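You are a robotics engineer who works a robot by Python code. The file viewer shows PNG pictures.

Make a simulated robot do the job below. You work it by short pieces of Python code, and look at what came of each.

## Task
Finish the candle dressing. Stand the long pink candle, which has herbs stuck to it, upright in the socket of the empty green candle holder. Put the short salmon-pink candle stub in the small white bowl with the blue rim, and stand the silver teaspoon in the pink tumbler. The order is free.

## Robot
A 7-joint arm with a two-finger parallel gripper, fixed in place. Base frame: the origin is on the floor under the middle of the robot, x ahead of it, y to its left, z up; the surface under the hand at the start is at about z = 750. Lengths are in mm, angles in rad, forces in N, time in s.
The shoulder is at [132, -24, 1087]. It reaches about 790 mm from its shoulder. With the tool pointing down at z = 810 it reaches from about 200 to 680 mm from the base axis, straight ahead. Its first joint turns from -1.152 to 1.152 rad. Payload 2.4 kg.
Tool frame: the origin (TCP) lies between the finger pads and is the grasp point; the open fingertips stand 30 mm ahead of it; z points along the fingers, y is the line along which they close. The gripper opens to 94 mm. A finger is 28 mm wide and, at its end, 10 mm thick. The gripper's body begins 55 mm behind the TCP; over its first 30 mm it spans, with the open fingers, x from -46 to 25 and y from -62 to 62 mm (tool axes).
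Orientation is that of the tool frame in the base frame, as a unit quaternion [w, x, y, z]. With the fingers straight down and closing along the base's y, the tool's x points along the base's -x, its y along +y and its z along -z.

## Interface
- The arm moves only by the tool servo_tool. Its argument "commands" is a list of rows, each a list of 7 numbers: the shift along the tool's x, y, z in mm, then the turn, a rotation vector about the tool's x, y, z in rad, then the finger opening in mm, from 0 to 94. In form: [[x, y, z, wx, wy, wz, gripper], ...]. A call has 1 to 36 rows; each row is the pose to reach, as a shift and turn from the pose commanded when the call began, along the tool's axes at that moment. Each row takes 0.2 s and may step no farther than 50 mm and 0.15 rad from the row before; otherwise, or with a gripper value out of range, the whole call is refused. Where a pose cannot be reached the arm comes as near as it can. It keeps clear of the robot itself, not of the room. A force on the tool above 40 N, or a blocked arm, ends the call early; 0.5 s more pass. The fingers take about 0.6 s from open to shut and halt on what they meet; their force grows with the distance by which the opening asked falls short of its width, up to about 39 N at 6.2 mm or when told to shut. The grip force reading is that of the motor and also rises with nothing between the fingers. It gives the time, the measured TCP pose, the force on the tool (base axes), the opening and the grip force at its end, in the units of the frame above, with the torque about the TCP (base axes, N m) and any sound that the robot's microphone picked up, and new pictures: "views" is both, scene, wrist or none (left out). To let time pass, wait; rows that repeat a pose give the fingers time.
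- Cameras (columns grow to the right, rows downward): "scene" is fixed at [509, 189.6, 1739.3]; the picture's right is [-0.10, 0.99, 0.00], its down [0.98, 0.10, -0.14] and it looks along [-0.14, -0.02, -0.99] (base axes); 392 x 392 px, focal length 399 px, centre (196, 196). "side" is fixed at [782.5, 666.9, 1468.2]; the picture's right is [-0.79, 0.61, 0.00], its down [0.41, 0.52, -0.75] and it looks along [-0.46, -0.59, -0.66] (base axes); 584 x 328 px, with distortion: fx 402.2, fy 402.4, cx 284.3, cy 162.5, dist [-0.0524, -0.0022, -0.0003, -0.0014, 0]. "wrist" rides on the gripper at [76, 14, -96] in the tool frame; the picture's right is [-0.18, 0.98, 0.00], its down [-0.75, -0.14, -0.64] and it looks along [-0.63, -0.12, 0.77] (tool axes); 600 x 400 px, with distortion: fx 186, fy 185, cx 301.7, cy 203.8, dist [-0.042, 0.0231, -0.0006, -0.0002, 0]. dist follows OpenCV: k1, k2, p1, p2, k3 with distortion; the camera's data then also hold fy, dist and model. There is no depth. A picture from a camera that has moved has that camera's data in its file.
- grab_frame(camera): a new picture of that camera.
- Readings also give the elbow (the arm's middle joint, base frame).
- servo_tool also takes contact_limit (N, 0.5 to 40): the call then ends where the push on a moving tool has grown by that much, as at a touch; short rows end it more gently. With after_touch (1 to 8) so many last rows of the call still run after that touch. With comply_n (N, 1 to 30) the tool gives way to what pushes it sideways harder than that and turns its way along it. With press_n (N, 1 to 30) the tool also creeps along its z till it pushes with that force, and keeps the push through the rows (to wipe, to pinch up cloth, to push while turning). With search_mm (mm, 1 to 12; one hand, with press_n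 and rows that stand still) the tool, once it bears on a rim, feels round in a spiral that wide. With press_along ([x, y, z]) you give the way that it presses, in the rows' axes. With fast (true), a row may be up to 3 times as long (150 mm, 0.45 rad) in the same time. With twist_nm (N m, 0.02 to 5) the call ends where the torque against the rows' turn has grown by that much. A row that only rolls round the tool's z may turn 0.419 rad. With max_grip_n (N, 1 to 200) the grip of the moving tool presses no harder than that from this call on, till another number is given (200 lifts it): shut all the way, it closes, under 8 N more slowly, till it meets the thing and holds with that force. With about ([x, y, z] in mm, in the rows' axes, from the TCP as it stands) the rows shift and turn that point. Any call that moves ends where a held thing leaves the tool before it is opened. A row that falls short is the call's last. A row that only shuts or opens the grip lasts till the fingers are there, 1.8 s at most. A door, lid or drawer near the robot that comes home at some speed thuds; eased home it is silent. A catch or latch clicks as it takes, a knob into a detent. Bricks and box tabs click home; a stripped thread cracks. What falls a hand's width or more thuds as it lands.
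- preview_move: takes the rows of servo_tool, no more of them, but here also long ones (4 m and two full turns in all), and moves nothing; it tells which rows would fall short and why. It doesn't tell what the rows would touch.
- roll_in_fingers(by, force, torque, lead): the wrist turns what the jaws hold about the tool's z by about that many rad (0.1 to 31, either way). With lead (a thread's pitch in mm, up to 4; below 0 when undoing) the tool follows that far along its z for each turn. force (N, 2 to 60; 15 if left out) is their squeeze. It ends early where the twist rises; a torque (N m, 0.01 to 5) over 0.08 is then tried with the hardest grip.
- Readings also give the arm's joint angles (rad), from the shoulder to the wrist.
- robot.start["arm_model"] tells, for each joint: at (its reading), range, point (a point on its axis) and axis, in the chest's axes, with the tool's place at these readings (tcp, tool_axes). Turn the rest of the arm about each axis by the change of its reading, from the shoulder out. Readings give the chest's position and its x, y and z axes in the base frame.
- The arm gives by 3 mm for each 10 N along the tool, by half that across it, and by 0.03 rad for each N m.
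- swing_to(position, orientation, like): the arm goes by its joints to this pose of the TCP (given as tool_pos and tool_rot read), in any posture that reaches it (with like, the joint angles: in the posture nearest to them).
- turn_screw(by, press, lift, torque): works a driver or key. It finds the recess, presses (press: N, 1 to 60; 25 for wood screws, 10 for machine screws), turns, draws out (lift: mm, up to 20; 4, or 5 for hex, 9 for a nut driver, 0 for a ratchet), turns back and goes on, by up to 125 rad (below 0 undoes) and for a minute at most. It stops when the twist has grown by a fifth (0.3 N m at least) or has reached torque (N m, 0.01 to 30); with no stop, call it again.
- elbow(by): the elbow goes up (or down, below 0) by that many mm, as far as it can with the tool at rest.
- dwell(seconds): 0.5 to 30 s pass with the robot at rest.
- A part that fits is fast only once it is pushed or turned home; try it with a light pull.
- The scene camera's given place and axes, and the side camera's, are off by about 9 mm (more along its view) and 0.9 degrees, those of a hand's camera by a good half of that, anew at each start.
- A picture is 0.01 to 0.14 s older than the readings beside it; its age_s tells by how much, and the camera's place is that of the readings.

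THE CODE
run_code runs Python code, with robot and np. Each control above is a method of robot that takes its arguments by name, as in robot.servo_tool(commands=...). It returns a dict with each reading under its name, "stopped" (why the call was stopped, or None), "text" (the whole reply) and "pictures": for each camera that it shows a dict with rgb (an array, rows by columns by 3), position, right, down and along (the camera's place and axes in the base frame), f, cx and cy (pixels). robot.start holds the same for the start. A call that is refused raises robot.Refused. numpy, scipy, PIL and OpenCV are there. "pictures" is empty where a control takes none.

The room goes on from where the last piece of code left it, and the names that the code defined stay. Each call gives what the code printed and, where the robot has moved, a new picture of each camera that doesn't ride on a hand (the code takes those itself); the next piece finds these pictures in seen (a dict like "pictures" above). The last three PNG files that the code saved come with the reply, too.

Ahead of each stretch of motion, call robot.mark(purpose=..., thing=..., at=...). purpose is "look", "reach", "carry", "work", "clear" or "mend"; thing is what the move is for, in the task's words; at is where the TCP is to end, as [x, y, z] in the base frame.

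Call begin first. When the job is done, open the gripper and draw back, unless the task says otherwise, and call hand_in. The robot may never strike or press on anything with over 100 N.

Request:
begin()

```text
The code runs in /workdir/runs/start0.
clock: 0.0
tool_pos: [354.9, 172.8, 987.6]
tool_rot: [0.0, 0.001, 1.0, 0.0]
contact_force: [-0.2, -0.8, -0.6]
ft_torque: [0.0, 0.03, 0.01]
gripper_width: 94.1
gripper_force: 0.1
joint angles: [0.18, -0.902, 0.328, 2.185, 0.0, 0.627, 0.723]
elbow: [220.5, 54.1, 1383.5]
chest position: [-0.4, -0.3, 1120.3]
chest axes: [[1.0, -0.0002, 0.0], [0.0002, 1.0, 0.0], [0.0, 0.0, 1.0]]
at 0 s; pictures: scene, side
```

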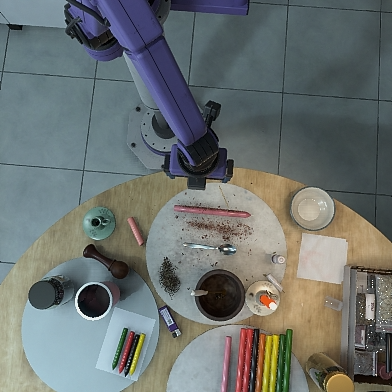

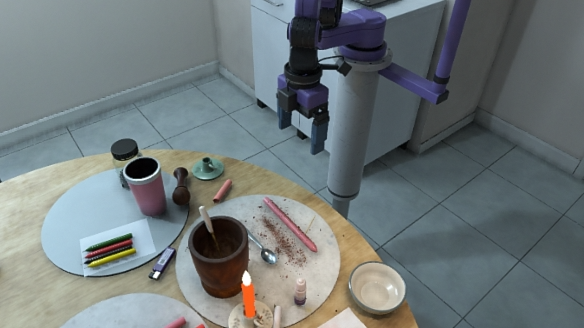

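```python
from PIL import Image
import cv2, os
print(os.getcwd())
print(robot.start.keys())
for k,v in robot.start['pictures'].items():
    print(k,{a:b for a,b in v.items() if a!='rgb'})
print(robot.start['arm_model'])
P={}
for c in ['scene','side','wrist']:
    r=robot.grab_frame(camera=c)
    P[c]=r['pictures'][c]
    print(c,{a:b for a,b in P[c].items() if a!='rgb'})
def save(p,name,s=3,box=None):
    im=Image.fromarray(p['rgb'] if isinstance(p,dict) else p)
    if box: im=im.crop(box)
    im=im.resize((int(im.width*s),int(im.height*s)),Image.BICUBIC); im.save(name)
save(P['scene'],'scene.png',4,(0,140,392,392))
save(P['side'],'side.png',3.5,(40,100,460,328))
save(P['wrist'],'wrist.png',2.5)
```

```text
/workdir/runs/start0
dict_keys(['stopped', 'text', 'clock', 'tool_pos', 'tool_rot', 'contact_force', 'ft_torque', 'gripper_width', 'gripper_force', 'joint angles', 'elbow', 'chest position', 'chest axes', 'pictures', 'arm_model'])
scene {'position': array([ 509. ,  189.6, 1739.3]), 'right': array([-0.104 ,  0.9946,  0.    ]), 'down': array([ 0.9841,  0.1029, -0.1449]), 'along': array([-0.1441, -0.0151, -0.9894]), 'f': 398.7, 'cx': 196.0, 'cy': 196.0, 'age_s': 0.085}
wrist {'position': array([ 278.8,  186.7, 1083.1]), 'right': array([1.853e-01, 9.826e-01, 4.000e-04]), 'down': array([ 0.7537, -0.1423,  0.6416]), 'along': array([ 0.6306, -0.1187, -0.767 ]), 'f': 186.0, 'cx': 301.7, 'cy': 203.8, 'fy': 185.0, 'dist': array([-0.042 ,  0.0231, -0.0006, -0.0002,  0.    ]), 'model': 'radial', 'age_s': 0.082}
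side {'position': array([ 782.5,  666.9, 1468.2]), 'right': array([-0.7887,  0.6147,  0.    ]), 'down': array([ 0.406 ,  0.521 , -0.7508]), 'along': array([-0.4616, -0.5922, -0.6605]), 'f': 402.2, 'cx': 284.3, 'cy': 162.5, 'fy': 402.4, 'dist': array([-0.0524, -0.0022, -0.0003, -0.0014,  0.    ]), 'model': 'radial', 'age_s': 0.105}
{'at': [0.18012, -0.90181, 0.32865, 2.18568, 0.0, 0.62727, 0.72169], 'range': [[-1.11701, 1.11701], [-2.25147, 2.25147], [-1.46608, 2.05949], [0.03491, 2.56563], [-2.86234, 2.86234], [-2.00713, 2.00713], [-3.00197, 3.00197]], 'point': [[0.0, 0.0, -113.0], [131.8, -24.0, -33.0], [131.8, -24.0, 0.0], [221.2, 54.7, 267.1], [275.2, 102.2, 213.0], [355.8, 173.1, 65.0], [355.8, 173.1, 2.0]], 'axis': [[0.0, 0.0, -1.0], [0.0, 0.0, -1.0], [-0.6606, 0.7507, 0.0], [-0.6606, 0.7507, 0.0], [0.4406, 0.3877, -0.8096], [-0.6606, 0.7508, 0.0], [0.0, 0.0001, -1.0]], 'slides': [False, False, False, False, False, False, False], 'tcp': [355.8, 173.1, -133.0], 'tool_axes': [[-1.0, 0.0001, 0.0], [0.0001, 1.0, 0.0001], [0.0, 0.0001, -1.0]]}
scene {'position': array([ 509. ,  189.6, 1739.3]), 'right': array([-0.104 ,  0.9946,  0.    ]), 'down': array([ 0.9841,  0.1029, -0.1449]), 'along': array([-0.1441, -0.0151, -0.9894]), 'f': 398.7, 'cx': 196.0, 'cy': 196.0, 'age_s': 0.085}
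side {'position': array([ 782.5,  666.9, 1468.2]), 'right': array([-0.7887,  0.6147,  0.    ]), 'down': array([ 0.406 ,  0.521 , -0.7508]), 'along': array([-0.4616, -0.5922, -0.6605]), 'f': 402.2, 'cx': 284.3, 'cy': 162.5, 'fy': 402.4, 'dist': array([-0.0524, -0.0022, -0.0003, -0.0014,  0.    ]), 'model': 'radial', 'age_s': 0.105}
wrist {'position': array([ 278.8,  186.7, 1083.1]), 'right': array([1.853e-01, 9.826e-01, 4.000e-04]), 'down': array([ 0.7537, -0.1423,  0.6416]), 'along': array([ 0.6306, -0.1187, -0.767 ]), 'f': 186.0, 'cx': 301.7, 'cy': 203.8, 'fy': 185.0, 'dist': array([-0.042 ,  0.0231, -0.0006, -0.0002,  0.    ]), 'model': 'radial', 'age_s': 0.082}
at 0 s; pictures: scene.png, side.png, wrist.png
```

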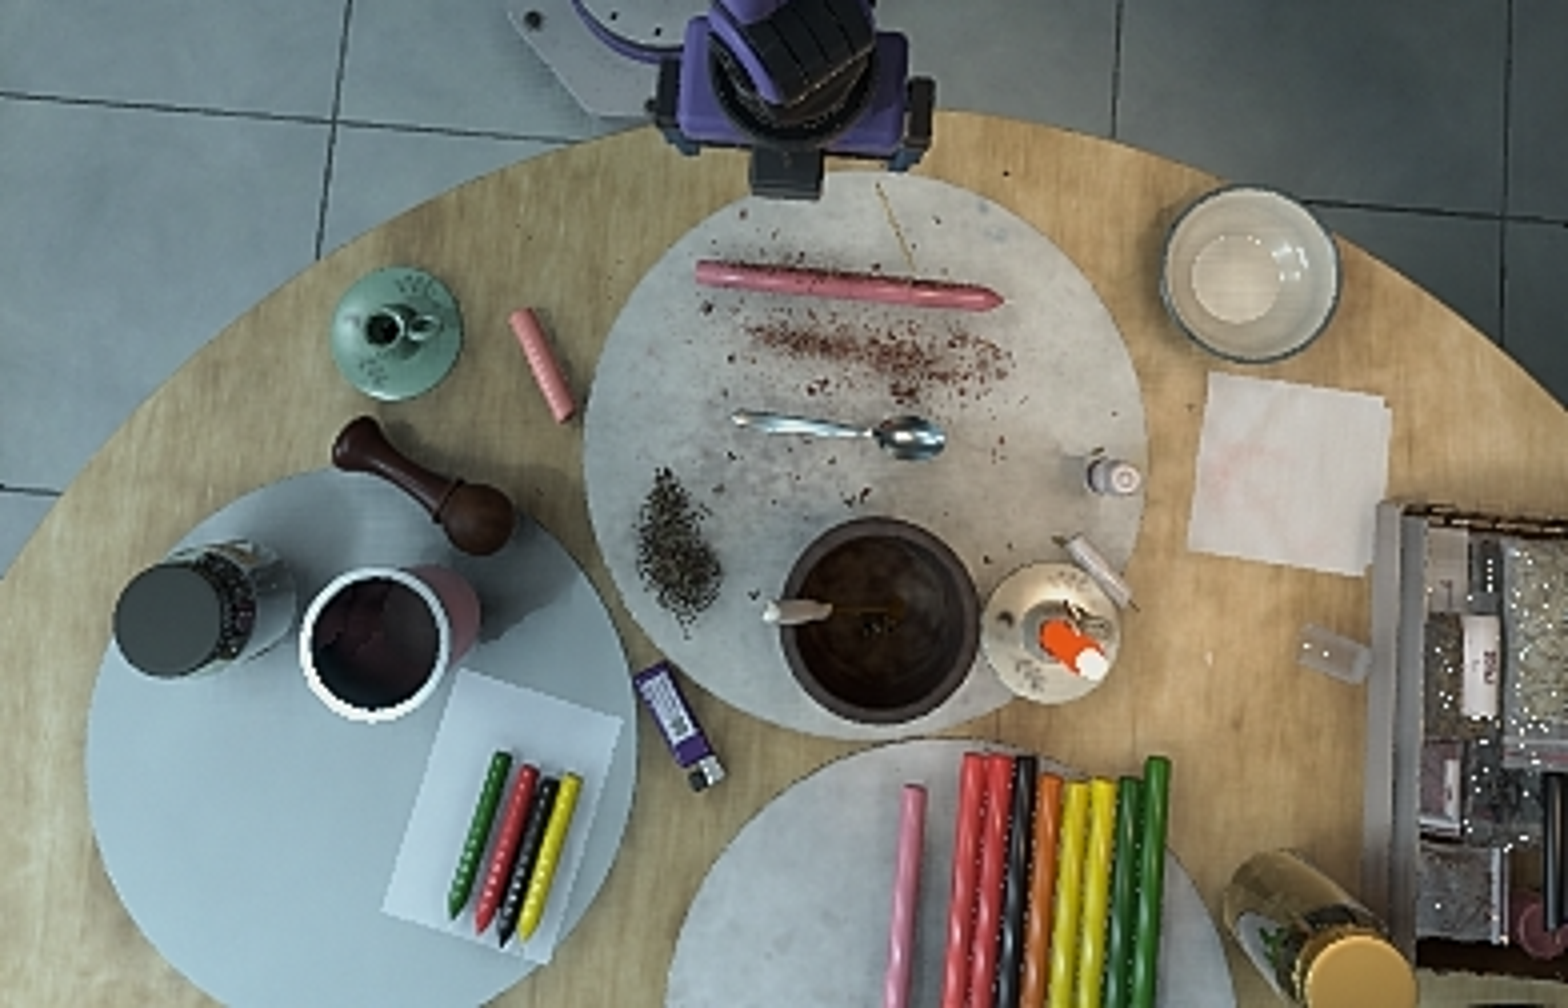

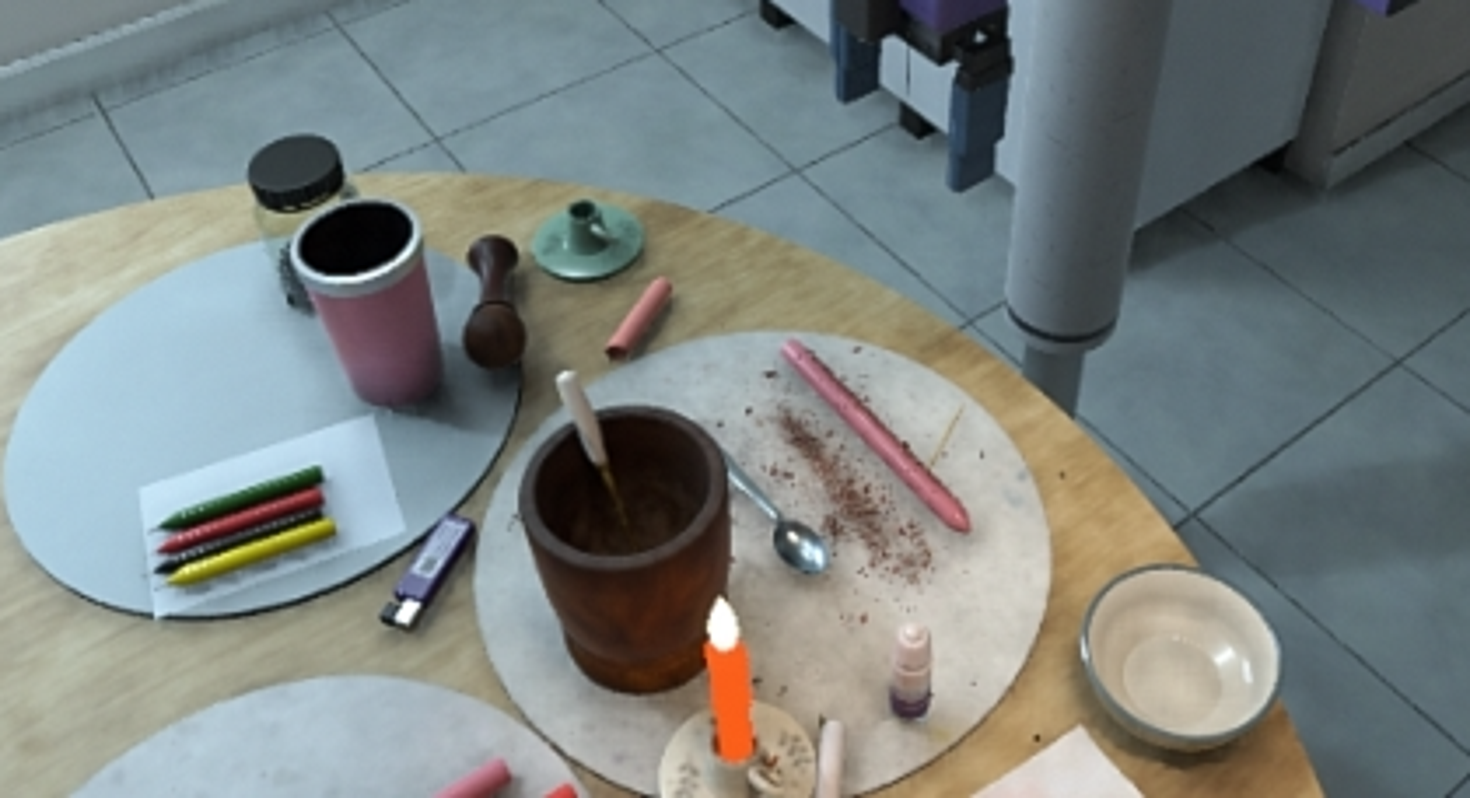

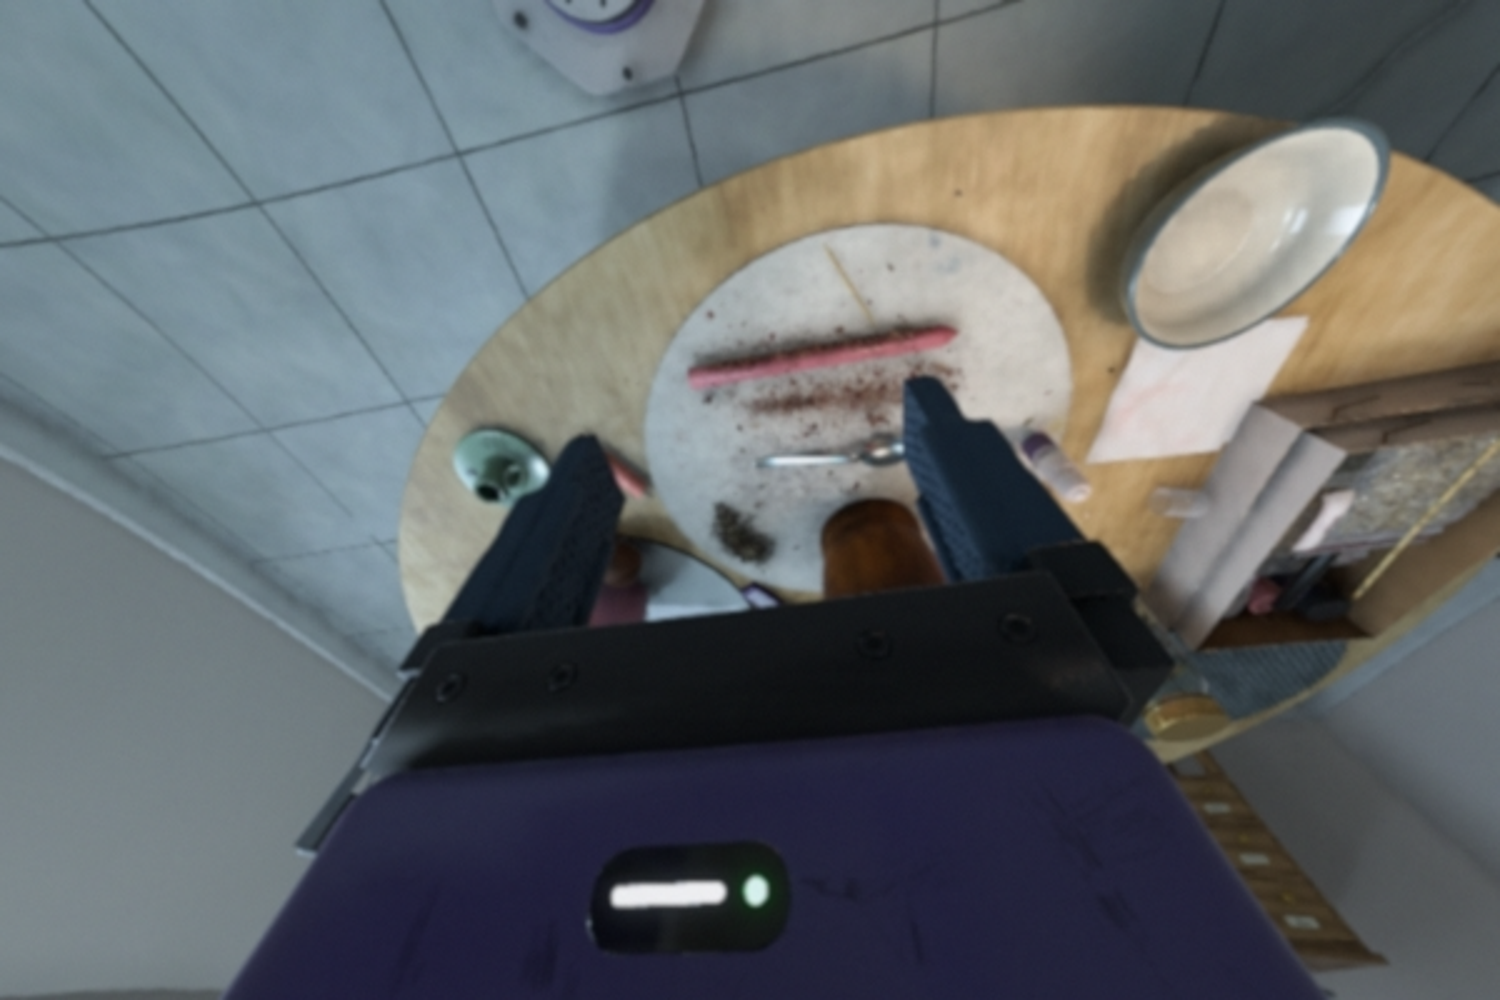

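```python
from scipy.spatial.transform import Rotation as Rot
from scipy.optimize import least_squares
def Kd(p):
    K=np.array([[p['f'],0,p['cx']],[0,p.get('fy',p['f']),p['cy']],[0,0,1.]])
    d=np.array(p.get('dist',np.zeros(5)),float)
    return K,d
def Rc(p): return np.array([p['right'],p['down'],p['along']],float)
def ray(p,uv):
    K,d=Kd(p)
    n=cv2.undistortPointsIter(np.array([[uv]],float),K,d,None,None,(3,100,1e-9))[0,0]
    v=Rc(p).T@np.array([n[0],n[1],1]); return np.array(p['position'],float),v/np.linalg.norm(v)
def onz(p,uv,z):
    o,v=ray(p,uv); return o+v*(z-o[2])/v[2]
def proj(p,X):
    K,d=Kd(p); X=np.atleast_2d(X).astype(float)
    c=(X-p['position'])@Rc(p).T
    return cv2.projectPoints(c,np.zeros(3),np.zeros(3),K,d)[0][:,0]
def tri(obs):
    A=np.zeros((3,3));b=np.zeros(3)
    rs=[ray(p,uv) for p,uv in obs]
    for o,v in rs:
        M=np.eye(3)-np.outer(v,v);A+=M;b+=M@o
    X=np.linalg.solve(A,b)
    return X,[round(float(np.linalg.norm(np.cross(X-o,v))),1) for o,v in rs]
def avg(c,n=8):
    fr=[robot.grab_frame(camera=c)['pictures'][c] for i in range(n)]
    p=dict(fr[-1]); p['rgb']=np.mean([f['rgb'] for f in fr],0).round().astype(np.uint8); return p
P0={c:avg(c) for c in ['scene','side','wrist']}
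np.set_printoptions(precision=1,suppress=True)
sc=lambda u,v:(u/4-.5,v/4+140-.5)
sd=lambda u,v:(u/3.5+40-.5,v/3.5+100-.5)
wr=lambda u,v:(u/2.5-.5,v/2.5-.5)
pts={'ctip':(sc(1003,300),sd(968,530),wr(958,331)),
'cbase':(sc(698,272),sd(787,345),wr(690,380)),
'socket':(sc(382,328),sd(582,208),wr(487,491)),
'spoon end':(sc(733,418),None,wr(756,463)),
'spoon tip':(sc(947,441),sd(824,571),None),
'stub a':(sc(519,312),sd(664,282),None),
'stub b':(sc(566,418),sd(615,352),wr(642,492)),
'tumbler':(sc(375,644),sd(357,238),None),
'bowl':(sc(1251,273),sd(1180,655),None),
'pick end':(sc(878,183),sd(962,405),wr(828,246)),
'crumb':(sc(1006,173),sd(1063,474),wr(958,192)),
'crumb2':(sc(743,214),sd(858,350),wr(710,315)),
'napkin':(sc(1210,371),sd(1082,726),None),
'bottle top':(sc(1126,479),sd(914,632),wr(1078,493)),
'flame':(sc(1094,667),sd(722,605),None),
'mortar':(sc(880,620),sd(625,487),None),
'mortar spoon':(sc(768,612),sd(566,376),None),
'jar':(sc(168,619),sd(295,163),None),
}
for k,v in pts.items():
    ob=[(P0[c],uv) for c,uv in zip(['scene','side','wrist'],v) if uv]
    print(k,*tri(ob),[onz(p,uv,755) for p,uv in ob])
save(P0['scene'],'a.png',10,(70,190,200,300))
save(P0['side'],'b.png',10,(170,140,300,230))
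save(P0['wrist'],'c.png',6,(170,90,420,240))
```

```text
ctip [406.6 305.2 765.9] [10.0, 6.7, 3.6] [array([397.7, 313.1, 755. ]), array([407.2, 296.9, 755. ]), array([412.8, 305.9, 755. ])]
cbase [407.  118.5 773.2] [7.7, 6.6, 2.8] [array([400.1, 123.2, 755. ]), array([403.2, 101.2, 755. ]), array([413.8, 111.6, 755. ])]
socket [459.3 -61.6 796.7] [5.6, 7.5, 3.4] [array([455. , -67.1, 755. ]), array([ 443.2, -115.2,  755. ]), array([481.1, -96.7, 755. ])]
spoon end [487.2 151.6 769.6] [3.6, 3.6] [array([487.3, 154.6, 755. ]), array([496.5, 146.2, 755. ])]
spoon tip [495.1 280.4 773.5] [8.2, 8.2] [array([487.6, 286.4, 755. ]), array([495. , 266.2, 755. ])]
stub a [442.6  17.  776.1] [5.4, 5.4] [array([436.3,  15.8, 755. ]), array([437.1,  -5.5, 755. ])]
stub b [501.5  48.5 767.5] [6.8, 6.3, 3.1] [array([498. ,  52.8, 755. ]), array([501.4,  33.3, 755. ]), array([508.2,  40.5, 755. ])]
tumbler [629.2 -12.5 899.9] [5.7, 5.7] [array([643.7, -44.6, 755. ]), array([ 596.2, -190.2,  755. ])]
bowl [376.8 451.1 783.1] [9.4, 9.4] [array([364.9, 464.9, 755. ]), array([369.3, 437.6, 755. ])]
pick end [340.6 223.2 760.4] [8.9, 6.1, 3.2] [array([332.6, 229.1, 755. ]), array([343.3, 217.9, 755. ]), array([343.2, 220.9, 755. ])]
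crumb [325.5 302.7 754.4] [9.3, 4.8, 4.6] [array([317.9, 308.2, 755. ]), array([330.8, 301.7, 755. ]), array([328.6, 299.1, 755. ])]
crumb2 [367.3 142.6 763.7] [7.0, 4.7, 3.5] [array([360.9, 147.1, 755. ]), array([367.1, 135.4, 755. ]), array([370.7, 137.9, 755. ])]
napkin [435.7 438.3 754.1] [9.1, 9.1] [array([428.2, 443.6, 755. ]), array([444.4, 434.3, 755. ])]
bottle top [507.3 372.6 834.9] [10.5, 6.6, 4.2] [array([499.1, 396.9, 755. ]), array([479.2, 331.7, 755. ]), array([582.2, 426.7, 755. ])]
flame [601.9 349.2 920.4] [8.0, 8.0] [array([612.2, 386. , 755. ]), array([556.5, 248.4, 755. ])]
mortar [592.9 243.2 891. ] [7.8, 7.8] [array([598.2, 255.8, 755. ]), array([556.6, 138.6, 755. ])]
mortar spoon [591.  185.5 923.4] [6.8, 6.8] [array([600.5, 188.2, 755. ]), array([539.5,  32.2, 755. ])]
jar [ 629.2 -124.8  886.4] [5.1, 5.1] [array([ 642.2, -170.6,  755. ]), array([ 599.8, -307.9,  755. ])]
at 0 s; pictures: a.png, b.png, c.png
```

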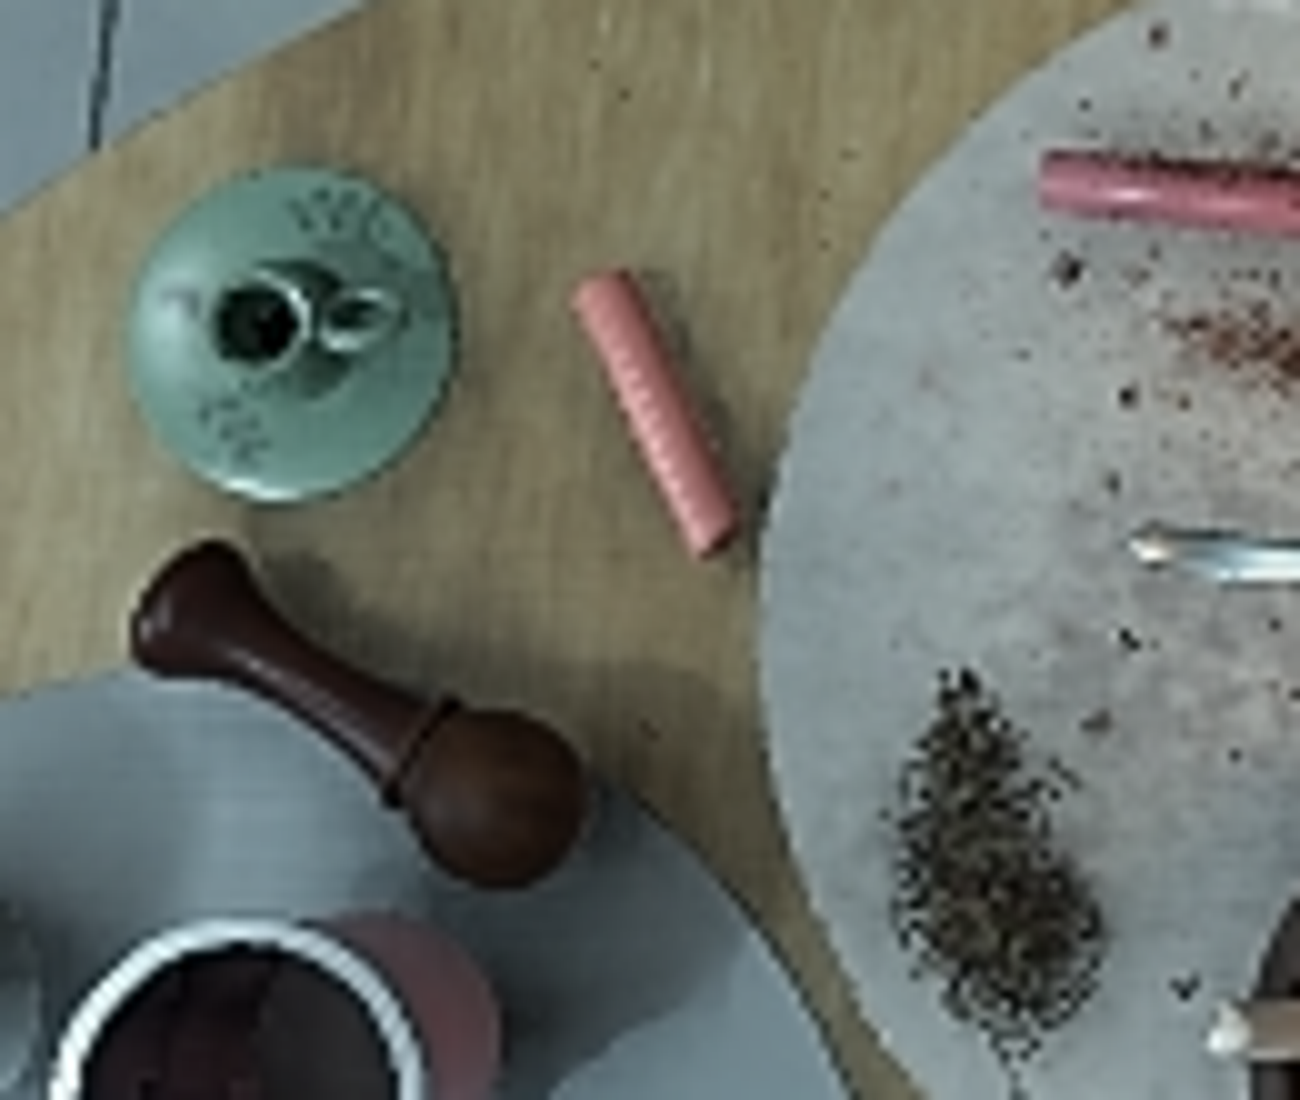

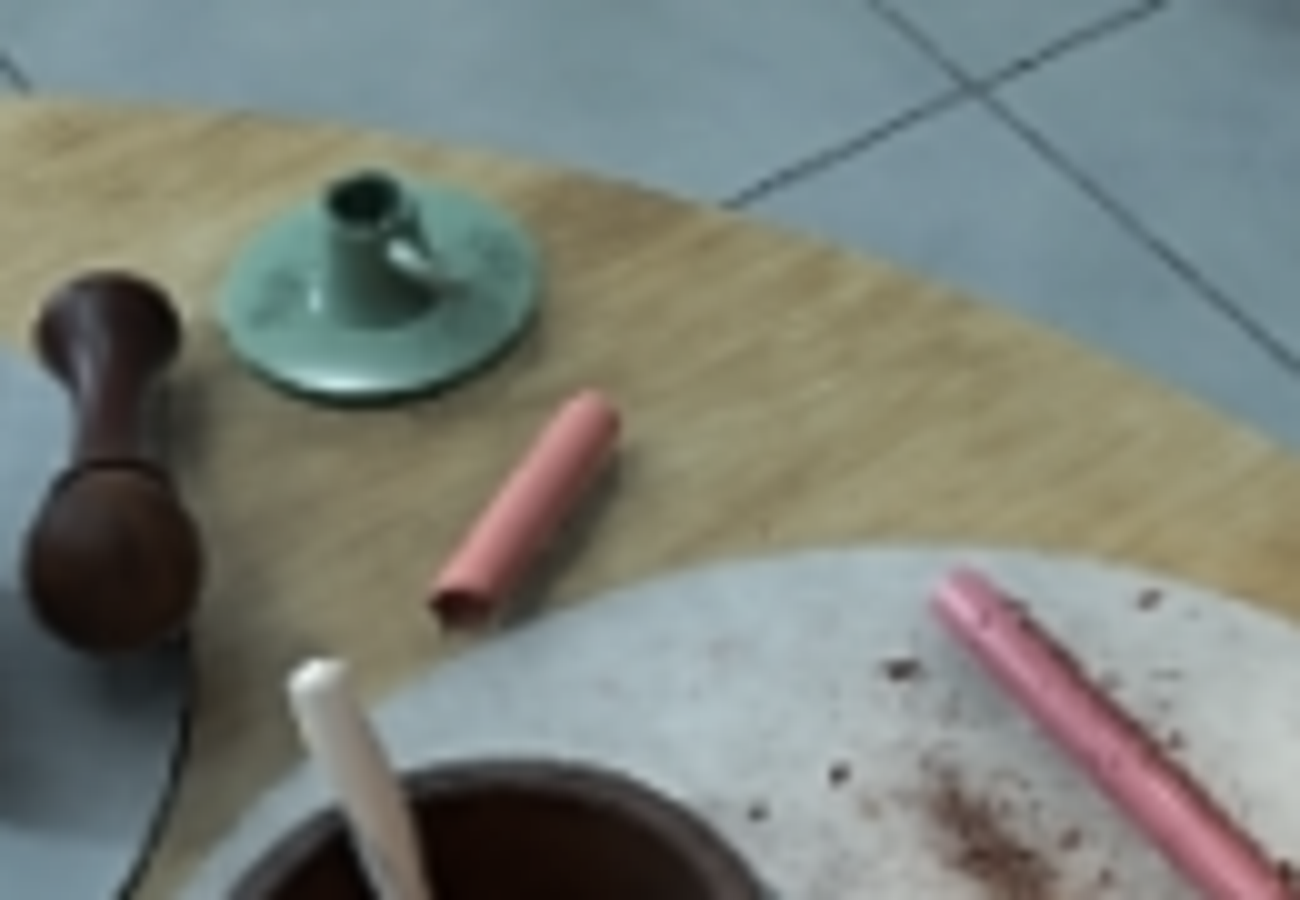

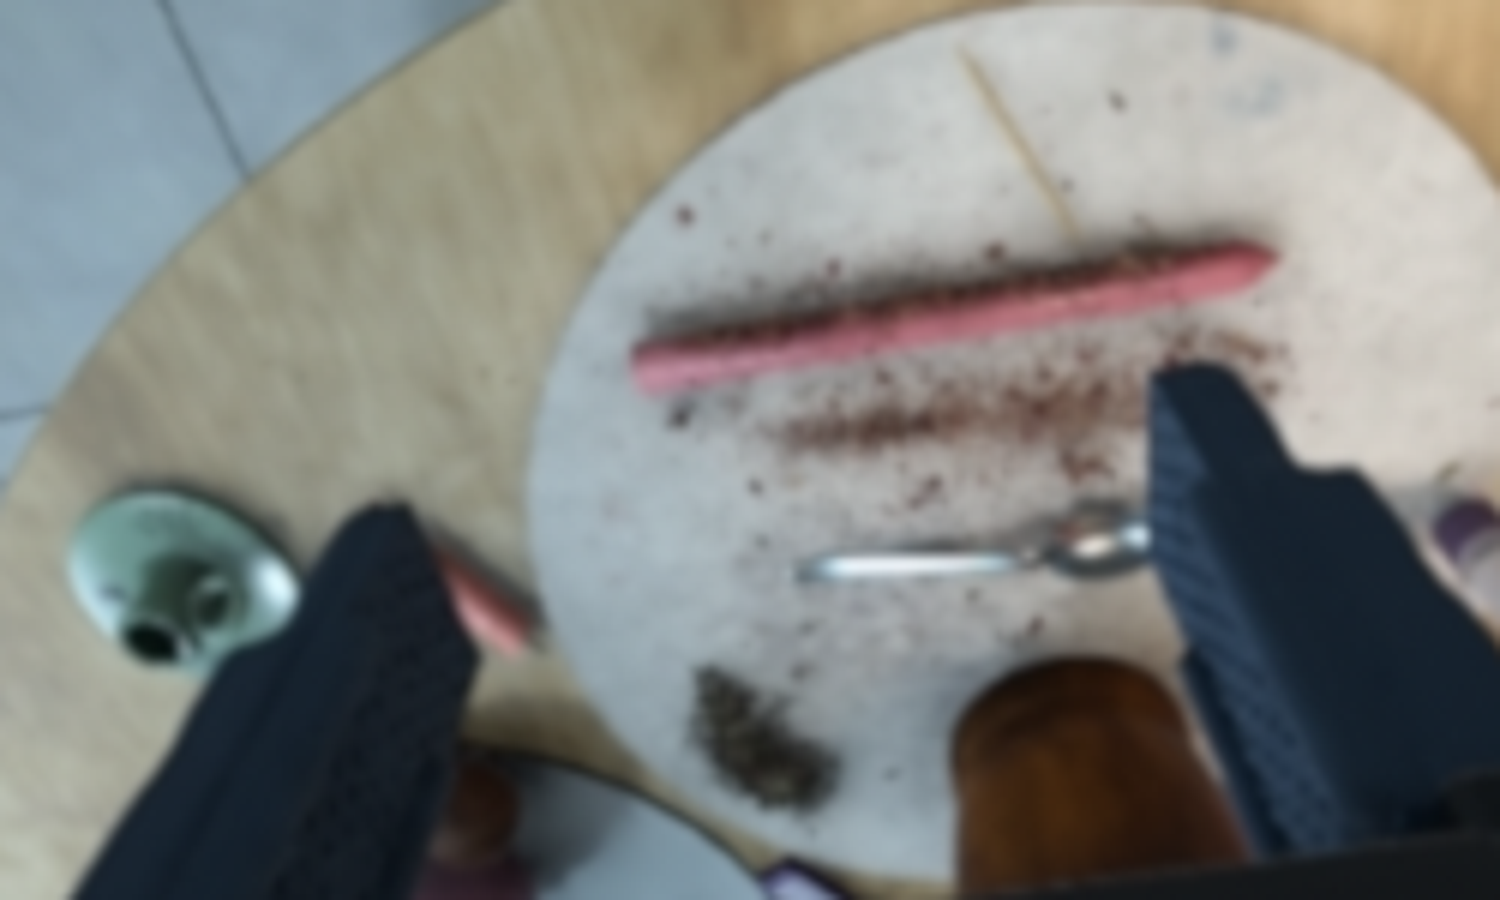

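```python
from PIL import ImageDraw
print({k:v for k,v in robot.start.items() if k not in('pictures','arm_model','text')})
def q2R(q): return Rot.from_quat([q[1],q[2],q[3],q[0]]).as_matrix()
def pose(r): return np.array(r['tool_pos'],float),q2R(r['tool_rot'])
def overlay(p,name,s,box,lines=(),dots=(),gamma=1):
    a=(255*(p['rgb']/255.)**gamma).astype(np.uint8)
    im=Image.fromarray(a).crop(box); im=im.resize((int(im.width*s),int(im.height*s)),Image.BICUBIC)
    d=ImageDraw.Draw(im)
    f=lambda X:[tuple(x) for x in (proj(p,X)+.5-np.array(box[:2]))*s]
    for L in lines: d.line(f(np.array(L)),fill=(255,255,0),width=1)
    for X in dots:
        u,v=f(X)[0]; d.ellipse((u-3,v-3,u+3,v+3),outline=(255,0,0))
    im.save(name)
def fingers(t,R,w):
    L=[]
    for s in(-1,1):
        y=s*w/2
        L.append(np.array([[14,y,-30],[14,y,30],[-14,y,30],[-14,y,-30]])@R.T+t)
        L.append(np.array([[14,y,30],[14,y+s*10,30],[-14,y+s*10,30],[-14,y,30]])@R.T+t)
    return L
t,R=pose(robot.start)
overlay(P0['wrist'],'a.png',5,(150,130,470,310),fingers(t,R,94),gamma=.55)
overlay(P0['side'],'b.png',9,(255,45,375,165),fingers(t,R,94),gamma=.7)
body=[np.array([[25,-62,z],[25,62,z],[-46,62,z],[-46,-62,z],[25,-62,z]])@R.T+t for z in(-55,-85)]
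overlay(P0['scene'],'c.png',9,(140,90,260,200),fingers(t,R,94)+body,dots=[P0['wrist']['position']],gamma=.7)
```

```text
{'stopped': None, 'clock': 0.0, 'tool_pos': [354.9, 172.8, 987.6], 'tool_rot': [0.0, 0.001, 1.0, 0.0], 'contact_force': [-0.2, -0.8, -0.6], 'ft_torque': [0.0, 0.03, 0.01], 'gripper_width': 94.1, 'gripper_force': 0.1, 'joint angles': [0.18, -0.902, 0.328, 2.185, 0.0, 0.627, 0.723], 'elbow': [220.5, 54.1, 1383.5], 'chest position': [-0.4, -0.3, 1120.3], 'chest axes': [[1.0, -0.0002, 0.0], [0.0002, 1.0, 0.0], [0.0, 0.0, 1.0]]}
at 0 s; pictures: a.png, b.png, c.png
```

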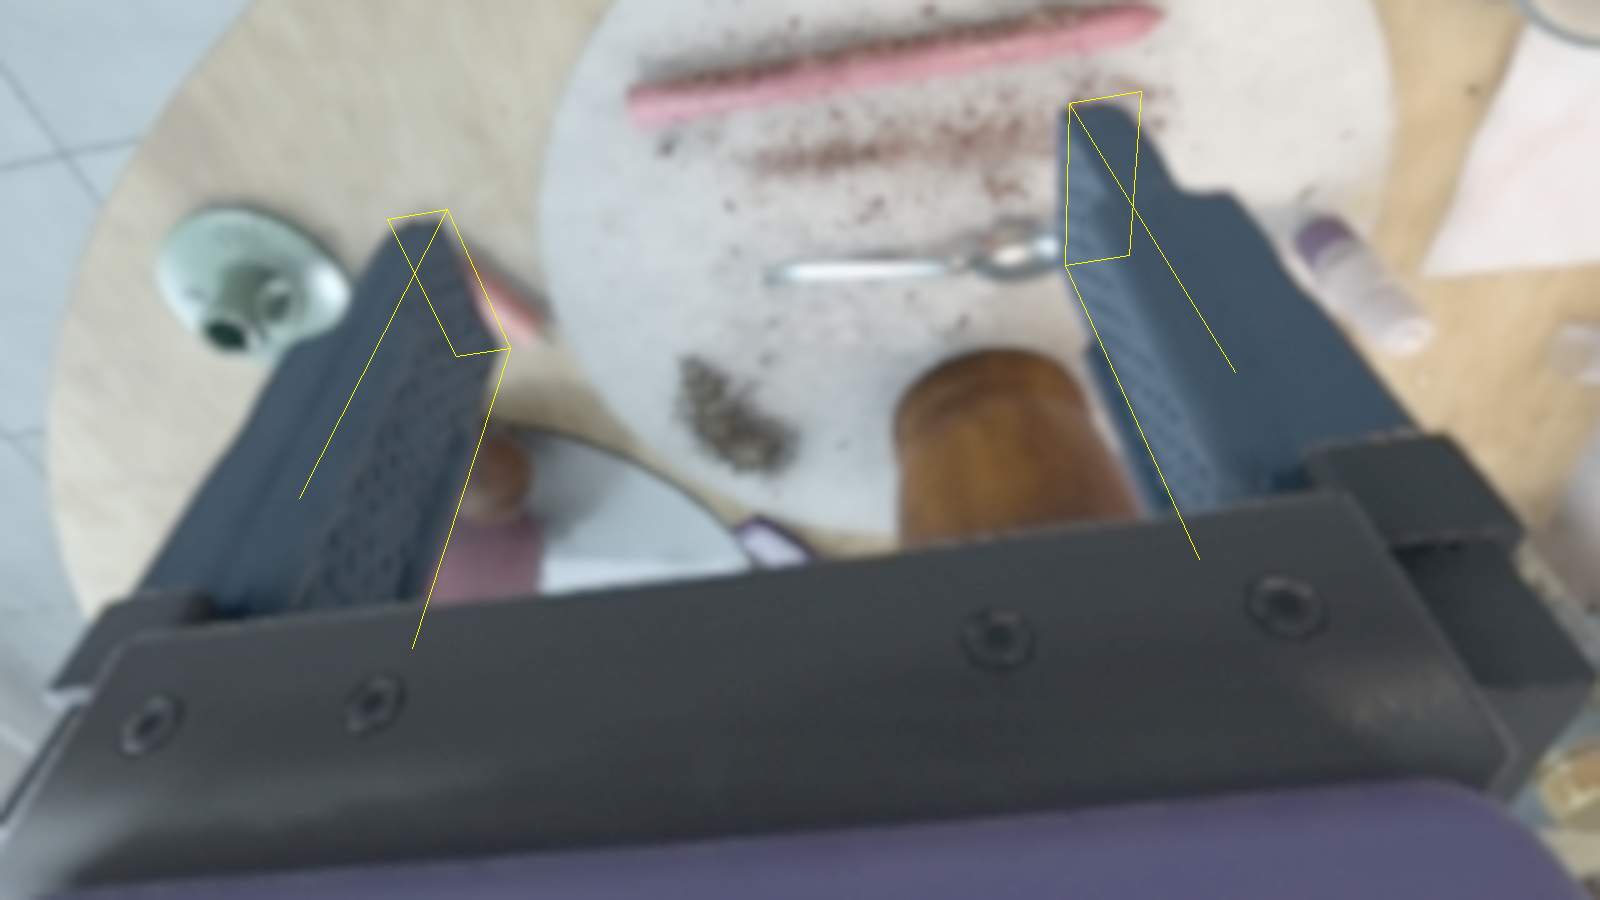

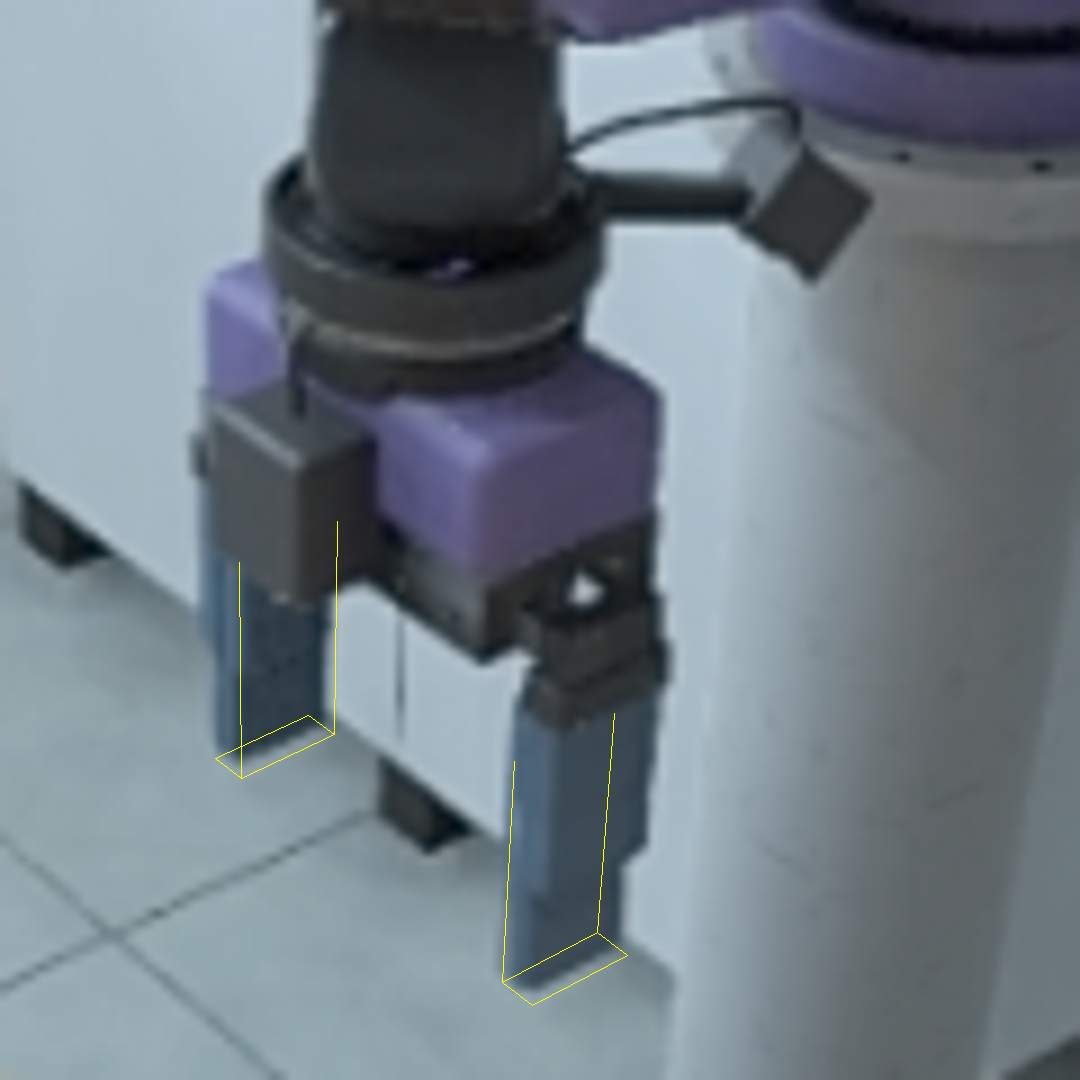

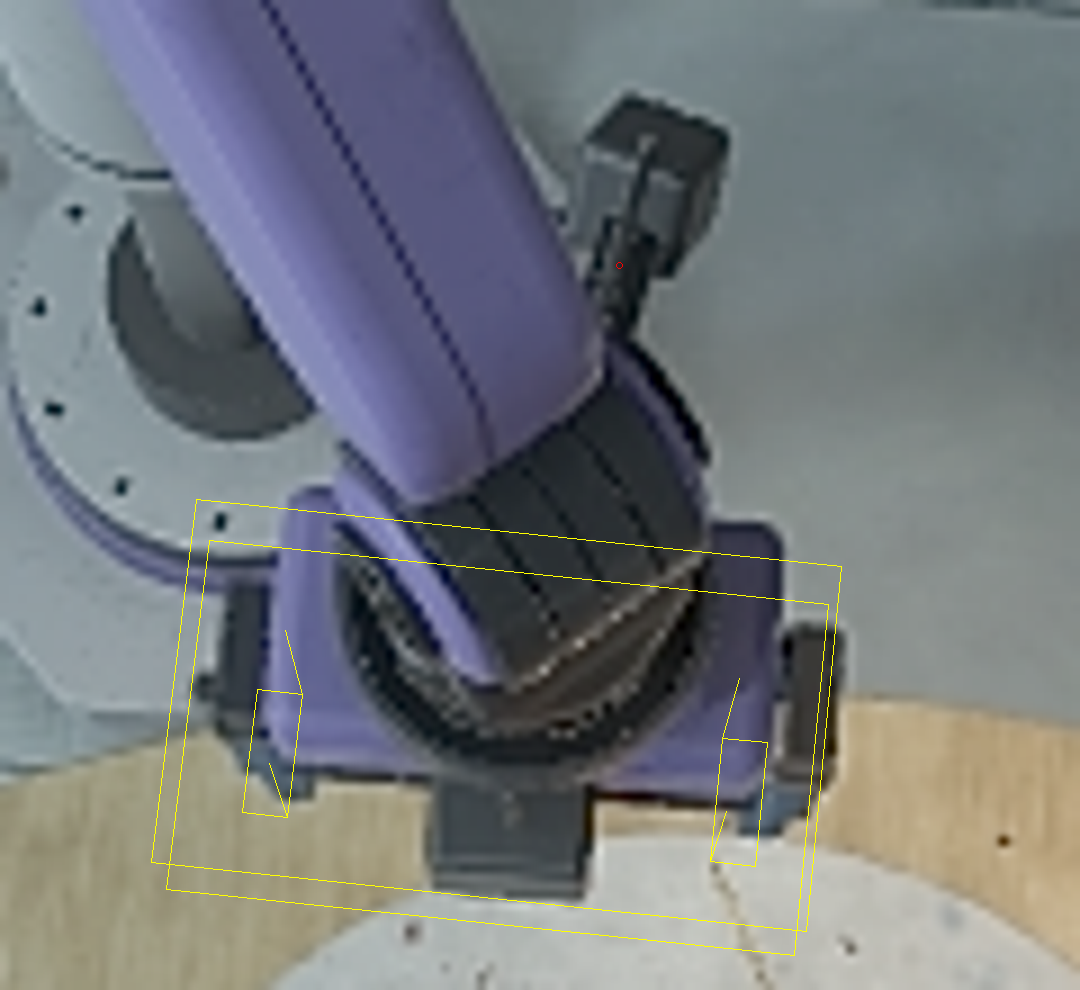

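```python
AM=robot.start['arm_model']; CH=np.array(robot.start['chest position'])
def fk(q,pts=False):
    T=np.eye(4);out=[]
    for i in range(7):
        a=np.array(AM['axis'][i]);a=a/np.linalg.norm(a);p=np.array(AM['point'][i])
        out.append(T[:3,:3]@p+T[:3,3]+CH)
        M=np.eye(4);M[:3,:3]=Rot.from_rotvec(a*(q[i]-AM['at'][i])).as_matrix();M[:3,3]=p-M[:3,:3]@p
        T=T@M
    t=T[:3,:3]@np.array(AM['tcp'])+T[:3,3]+CH;R=T[:3,:3]@np.array(AM['tool_axes']).T
    return (t,R,out) if pts else (t,R)
RG=np.array(AM['range'])
def ik(t,R,q0):
    def f(q):
        a,B=fk(q); return np.r_[a-t,300*Rot.from_matrix(B@R.T).as_rotvec(),2*(q-q0)]
    s=least_squares(f,np.clip(q0,RG[:,0]+.02,RG[:,1]-.02),bounds=(RG[:,0]+.01,RG[:,1]-.01)); return s.x,np.linalg.norm(s.fun[:6])
RD=np.diag([-1.,1,-1])
def ori(az,tilt):
    # az: heading (deg) of the tool's x (camera side); tilt>0: fingers point toward that heading
    return Rot.from_euler('z',az-180,degrees=True).as_matrix()@RD@Rot.from_euler('y',tilt,degrees=True).as_matrix()
q=np.array(robot.start['joint angles'])
for n,t_,R_ in [('stub',[472,33,785],ori(210,0)),('bowl',[377,451,800],ori(200,0)),('spoon',[490,145,782],ori(90,55)),('tumb',[615,-12,1050],ori(180,-25)),('tumb',[615,-12,900],ori(180,-25)),('cand',[407,220,785],ori(270,45)),
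   ('hold',[450,-62,880],ori(180,-45)),('hold2',[460,-72,880],ori(270,-45)),('hold3',[455,-55,880],ori(135,-45))]:
    q,e=ik(np.array(t_,float),R_,q); print(n,np.round(q,2).tolist(),round(e,1),fk(q,True)[2][5],R_[:,2].round(2).tolist())

# hand-eye nominal
t0,R0=pose(robot.start)
HE_t=R0.T@(P0['wrist']['position']-t0); HE_R=R0.T@Rc(P0['wrist']).T
print(HE_t,HE_R.round(3).tolist())
def adj(p,d):
    p=dict(p);R=Rc(p).T
    U,_,V=np.linalg.svd(R);R=U@V
    p['position']=np.array(p['position'])+R@d[:3]
    R=R@Rot.from_rotvec(d[3:]/1000).as_matrix()
    p['right'],p['down'],p['along']=R.T;return p
fs=lambda u,v:(u/9+255-.5,v/9+45-.5)
fc=lambda u,v:(u/9+140-.5,v/9+90-.5)
fw=lambda u,v:(u/5+150-.5,v/5+130-.5)
known=[('side',[-14,57,30],fs(528,993)),('side',[14,57,30],fs(620,944)),('side',[-14,-47,30],fs(236,765)),('side',[14,-47,30],fs(324,722)),
('scene',[-14,-47,30],fc(313,801)),('scene',[-14,47,30],fc(738,836)),
('wrist',[14,47,30],fw(1060,106)),('wrist',[-14,47,30],fw(1058,262)),('wrist',[14,-47,30],fw(438,217)),('wrist',[-14,-47,30],fw(499,348))]
cams=['scene','side','wrist']
X0=np.array([tri([(P0[c],uv) for c,uv in zip(cams,v) if uv])[0] for v in pts.values()])
def res(x):
    C={c:adj(P0[c],x[6*i:6*i+6]) for i,c in enumerate(cams)};X=x[18:].reshape(-1,3);r=[]
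    for Xi,v in zip(X,pts.values()):
        for c,uv in zip(cams,v):
            if uv:r+=list((proj(C[c],Xi)[0]-uv)/.6)
    for c,Xt,uv in known: r+=list((proj(C[c],t0+R0@np.array(Xt))[0]-uv)/.7)
    r+=list(x[:18]/np.array([5,5,8,9,9,9]*2+[3,3,4,5,5,5]))
    return np.array(r)
s=least_squares(res,np.r_[np.zeros(18),X0.ravel()],loss='soft_l1')
D={c:s.x[6*i:6*i+6] for i,c in enumerate(cams)};print(D,np.std(s.fun))
for k,X in zip(pts,s.x[18:].reshape(-1,3)):print(k,X)
```

```text
stub [0.49, -0.75, 1.08, 1.79, -0.0, 0.27, -0.26] 0.1 [472.   33.1 983. ] [0.0, 0.0, -1.0]
bowl [-0.3, -0.73, 1.26, 1.17, -0.0, 0.71, 0.68] 0.0 [377. 451. 998.] [0.0, 0.0, -1.0]
spoon [0.14, -0.14, 1.35, 1.63, 1.47, 0.97, 0.19] 0.1 [490.1 -17.2 895.6] [-0.0, 0.82, -0.57]
tumb [0.03, -0.0, 0.5, 1.69, 0.02, 0.52, -0.03] 0.0 [ 531.3  -12.  1229.5] [0.42, 0.0, -0.91]
tumb [0.05, -0.04, 0.84, 1.75, 0.05, 0.11, -0.06] 0.0 [ 531.3  -12.  1079.5] [0.42, 0.0, -0.91]
cand [-0.47, -0.33, 1.33, 1.42, -0.59, 1.09, -0.3] 0.0 [407. 360. 925.] [-0.0, -0.71, -0.71]
hold [-0.15, 0.58, 0.88, 2.53, -0.35, -1.03, -0.13] 0.1 [ 310.1  -62.  1020. ] [0.71, 0.0, -0.71]
hold2 [0.22, 0.29, 0.98, 1.8, -2.32, -1.0, 0.38] 0.1 [ 459.9 -212.  1020. ] [0.0, 0.71, -0.71]
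hold3 [-0.46, 0.52, 0.86, 2.39, 0.66, -0.87, 0.09] 0.1 [ 356.    43.9 1020. ] [0.5, -0.5, -0.71]
[ 76.1  13.7 -95.5] [[-0.183, -0.754, -0.631], [0.983, -0.141, -0.117], [-0.0, -0.642, 0.767]]
{'scene': array([-1.4, -1.7,  1.2, -9.2, -6.3, 17.4]), 'side': array([ 1.1,  0.6,  5.4, -2.7,  1.3, -8.2]), 'wrist': array([ 1.5,  0. , -0.2,  1.9, -0.5,  0.9])} 0.43457860220105665
ctip [409.3 304.4 762.8]
cbase [408.7 116.  766.3]
socket [460.5 -67.1 788.2]
spoon end [495.  147.  756.2]
spoon tip [497.4 276.3 765.5]
stub a [441.9   9.4 763.2]
stub b [503.6  44.7 760.3]
tumbler [629.8 -24.5 884.3]
bowl [382.5 448.5 782.9]
pick end [342.6 222.4 755.9]
crumb [328.5 302.  751.9]
crumb2 [369.1 140.4 757.3]
napkin [440.3 435.5 752. ]
bottle top [510.2 371.3 832.7]
flame [604.6 344.8 913. ]
mortar [594.8 237.5 881.2]
mortar spoon [592.4 179.1 913. ]
jar [ 629.1 -140.6  868. ]
at 0 s; pictures: none, as the robot has not moved
```

```python
from scipy.interpolate import CubicSpline, PchipInterpolator
from scipy.spatial.transform import RotationSpline, Slerp
CMD={'t':np.array(robot.start['tool_pos']),'R':q2R(robot.start['tool_rot']),'g':94.}
LAST=robot.start
def rows_of(path):
    return [list(map(float,np.r_[CMD['R'].T@(t-CMD['t']),Rot.from_matrix(CMD['R'].T@R).as_rotvec(),g])) for t,R,g in path]
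def ease(n):
    u=np.arange(1,n+1)/n; return .5-.5*np.cos(np.pi*u)
def bez(ps,s):
    ps=[np.array(p,float) for p in ps]
    while len(ps)>1: ps=[a*(1-s)+b*s for a,b in zip(ps,ps[1:])]
    return ps[0]
def sm(s,a,b):
    u=np.clip((s-a)/(b-a),0,1); return u*u*(3-2*u)
def timed(fn,v=30,w=.11,n=None,nmin=3):
    S=np.linspace(0,1,301);F=[fn(s) for s in S]
    dl=[np.hypot(np.linalg.norm(b[0]-a[0])/v,Rot.from_matrix(a[1].T@b[1]).magnitude()/w)+1e-6 for a,b in zip(F,F[1:])]
    L=np.r_[0,np.cumsum(dl)]
    if n is None: n=max(nmin,int(np.ceil(L[-1]+3)))
    k=np.arange(n)+.5; vel=np.minimum(1,np.minimum(k,n-k)/3.); u=np.cumsum(vel)/vel.sum()
    return [fn(s) for s in np.interp(u*L[-1],L,S)]
def plan(ctrl,R=None,g=None,rs=None,gs=(0,.7),frm=None,**kw):
    t0_,R0_,g0=frm if frm else (CMD['t'],CMD['R'],CMD['g'])
    R=R0_ if R is None else R; g=g0 if g is None else g
    rv=Rot.from_matrix(R0_.T@R).as_rotvec()
    fn=lambda s:(bez([t0_]+list(ctrl),s),R0_@Rot.from_rotvec(rv*(s if rs is None else sm(s,*rs))).as_matrix(),g if s>=gs[0] else g0)
    return timed(fn,**kw)
def run(path,**kw):
    global LAST
    r=robot.servo_tool(commands=rows_of(path),**kw);LAST=r
    print(r['text'])
    t,R=pose(r)
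    if r['stopped']: CMD.update(t=t,R=R,g=path[-1][2])
    else:
        CMD.update(t=path[-1][0],R=path[-1][1],g=path[-1][2])
        print('err',t-CMD['t'],Rot.from_matrix(R@CMD['R'].T).as_rotvec()*1000)
    return r
def prev(path): print(len(path),robot.preview_move(commands=rows_of(path))['text'])
SH=[dict(P0,t=t0,R=R0,w=94)]
def shot():
    t,R=pose(LAST); s={c:avg(c,6) for c in cams}; s.update(t=t,R=R,w=LAST['gripper_width']); SH.append(s); return s
tg=[472.5,27,845]
path=plan([[455,45,960],tg],ori(210,0),40)
prev(path)
robot.mark(purpose='reach',thing='short salmon-pink candle stub',at=[472.5,27,784])
run(path)
s=shot()
save(s['wrist'],'a.png',2.5)
```

```text
13 every row is in reach
clock: 3.0
tool_pos: [475.0, 27.9, 843.9]
tool_rot: [0.0, -0.261, 0.965, 0.001]
contact_force: [-0.1, -0.6, 0.1]
ft_torque: [0.01, -0.02, 0.0]
gripper_width: 39.7
gripper_force: 0.1
joint angles: [0.468, -0.71, 0.892, 1.88, 0.005, 0.368, -0.291]
elbow: [355.9, 1.1, 1285.4]
joints allow a turn about the tool's z of: [3.491, -2.793]
chest position: [-0.4, -0.3, 1120.3]
chest axes: [[1.0, 0.0, 0.0], [0.0, 1.0, 0.0], [0.0, 0.0, 1.0]]
err [ 2.5  0.9 -1.1] [1.9 0.5 4.7]
at 3 s; pictures: scene, side, a.png
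```

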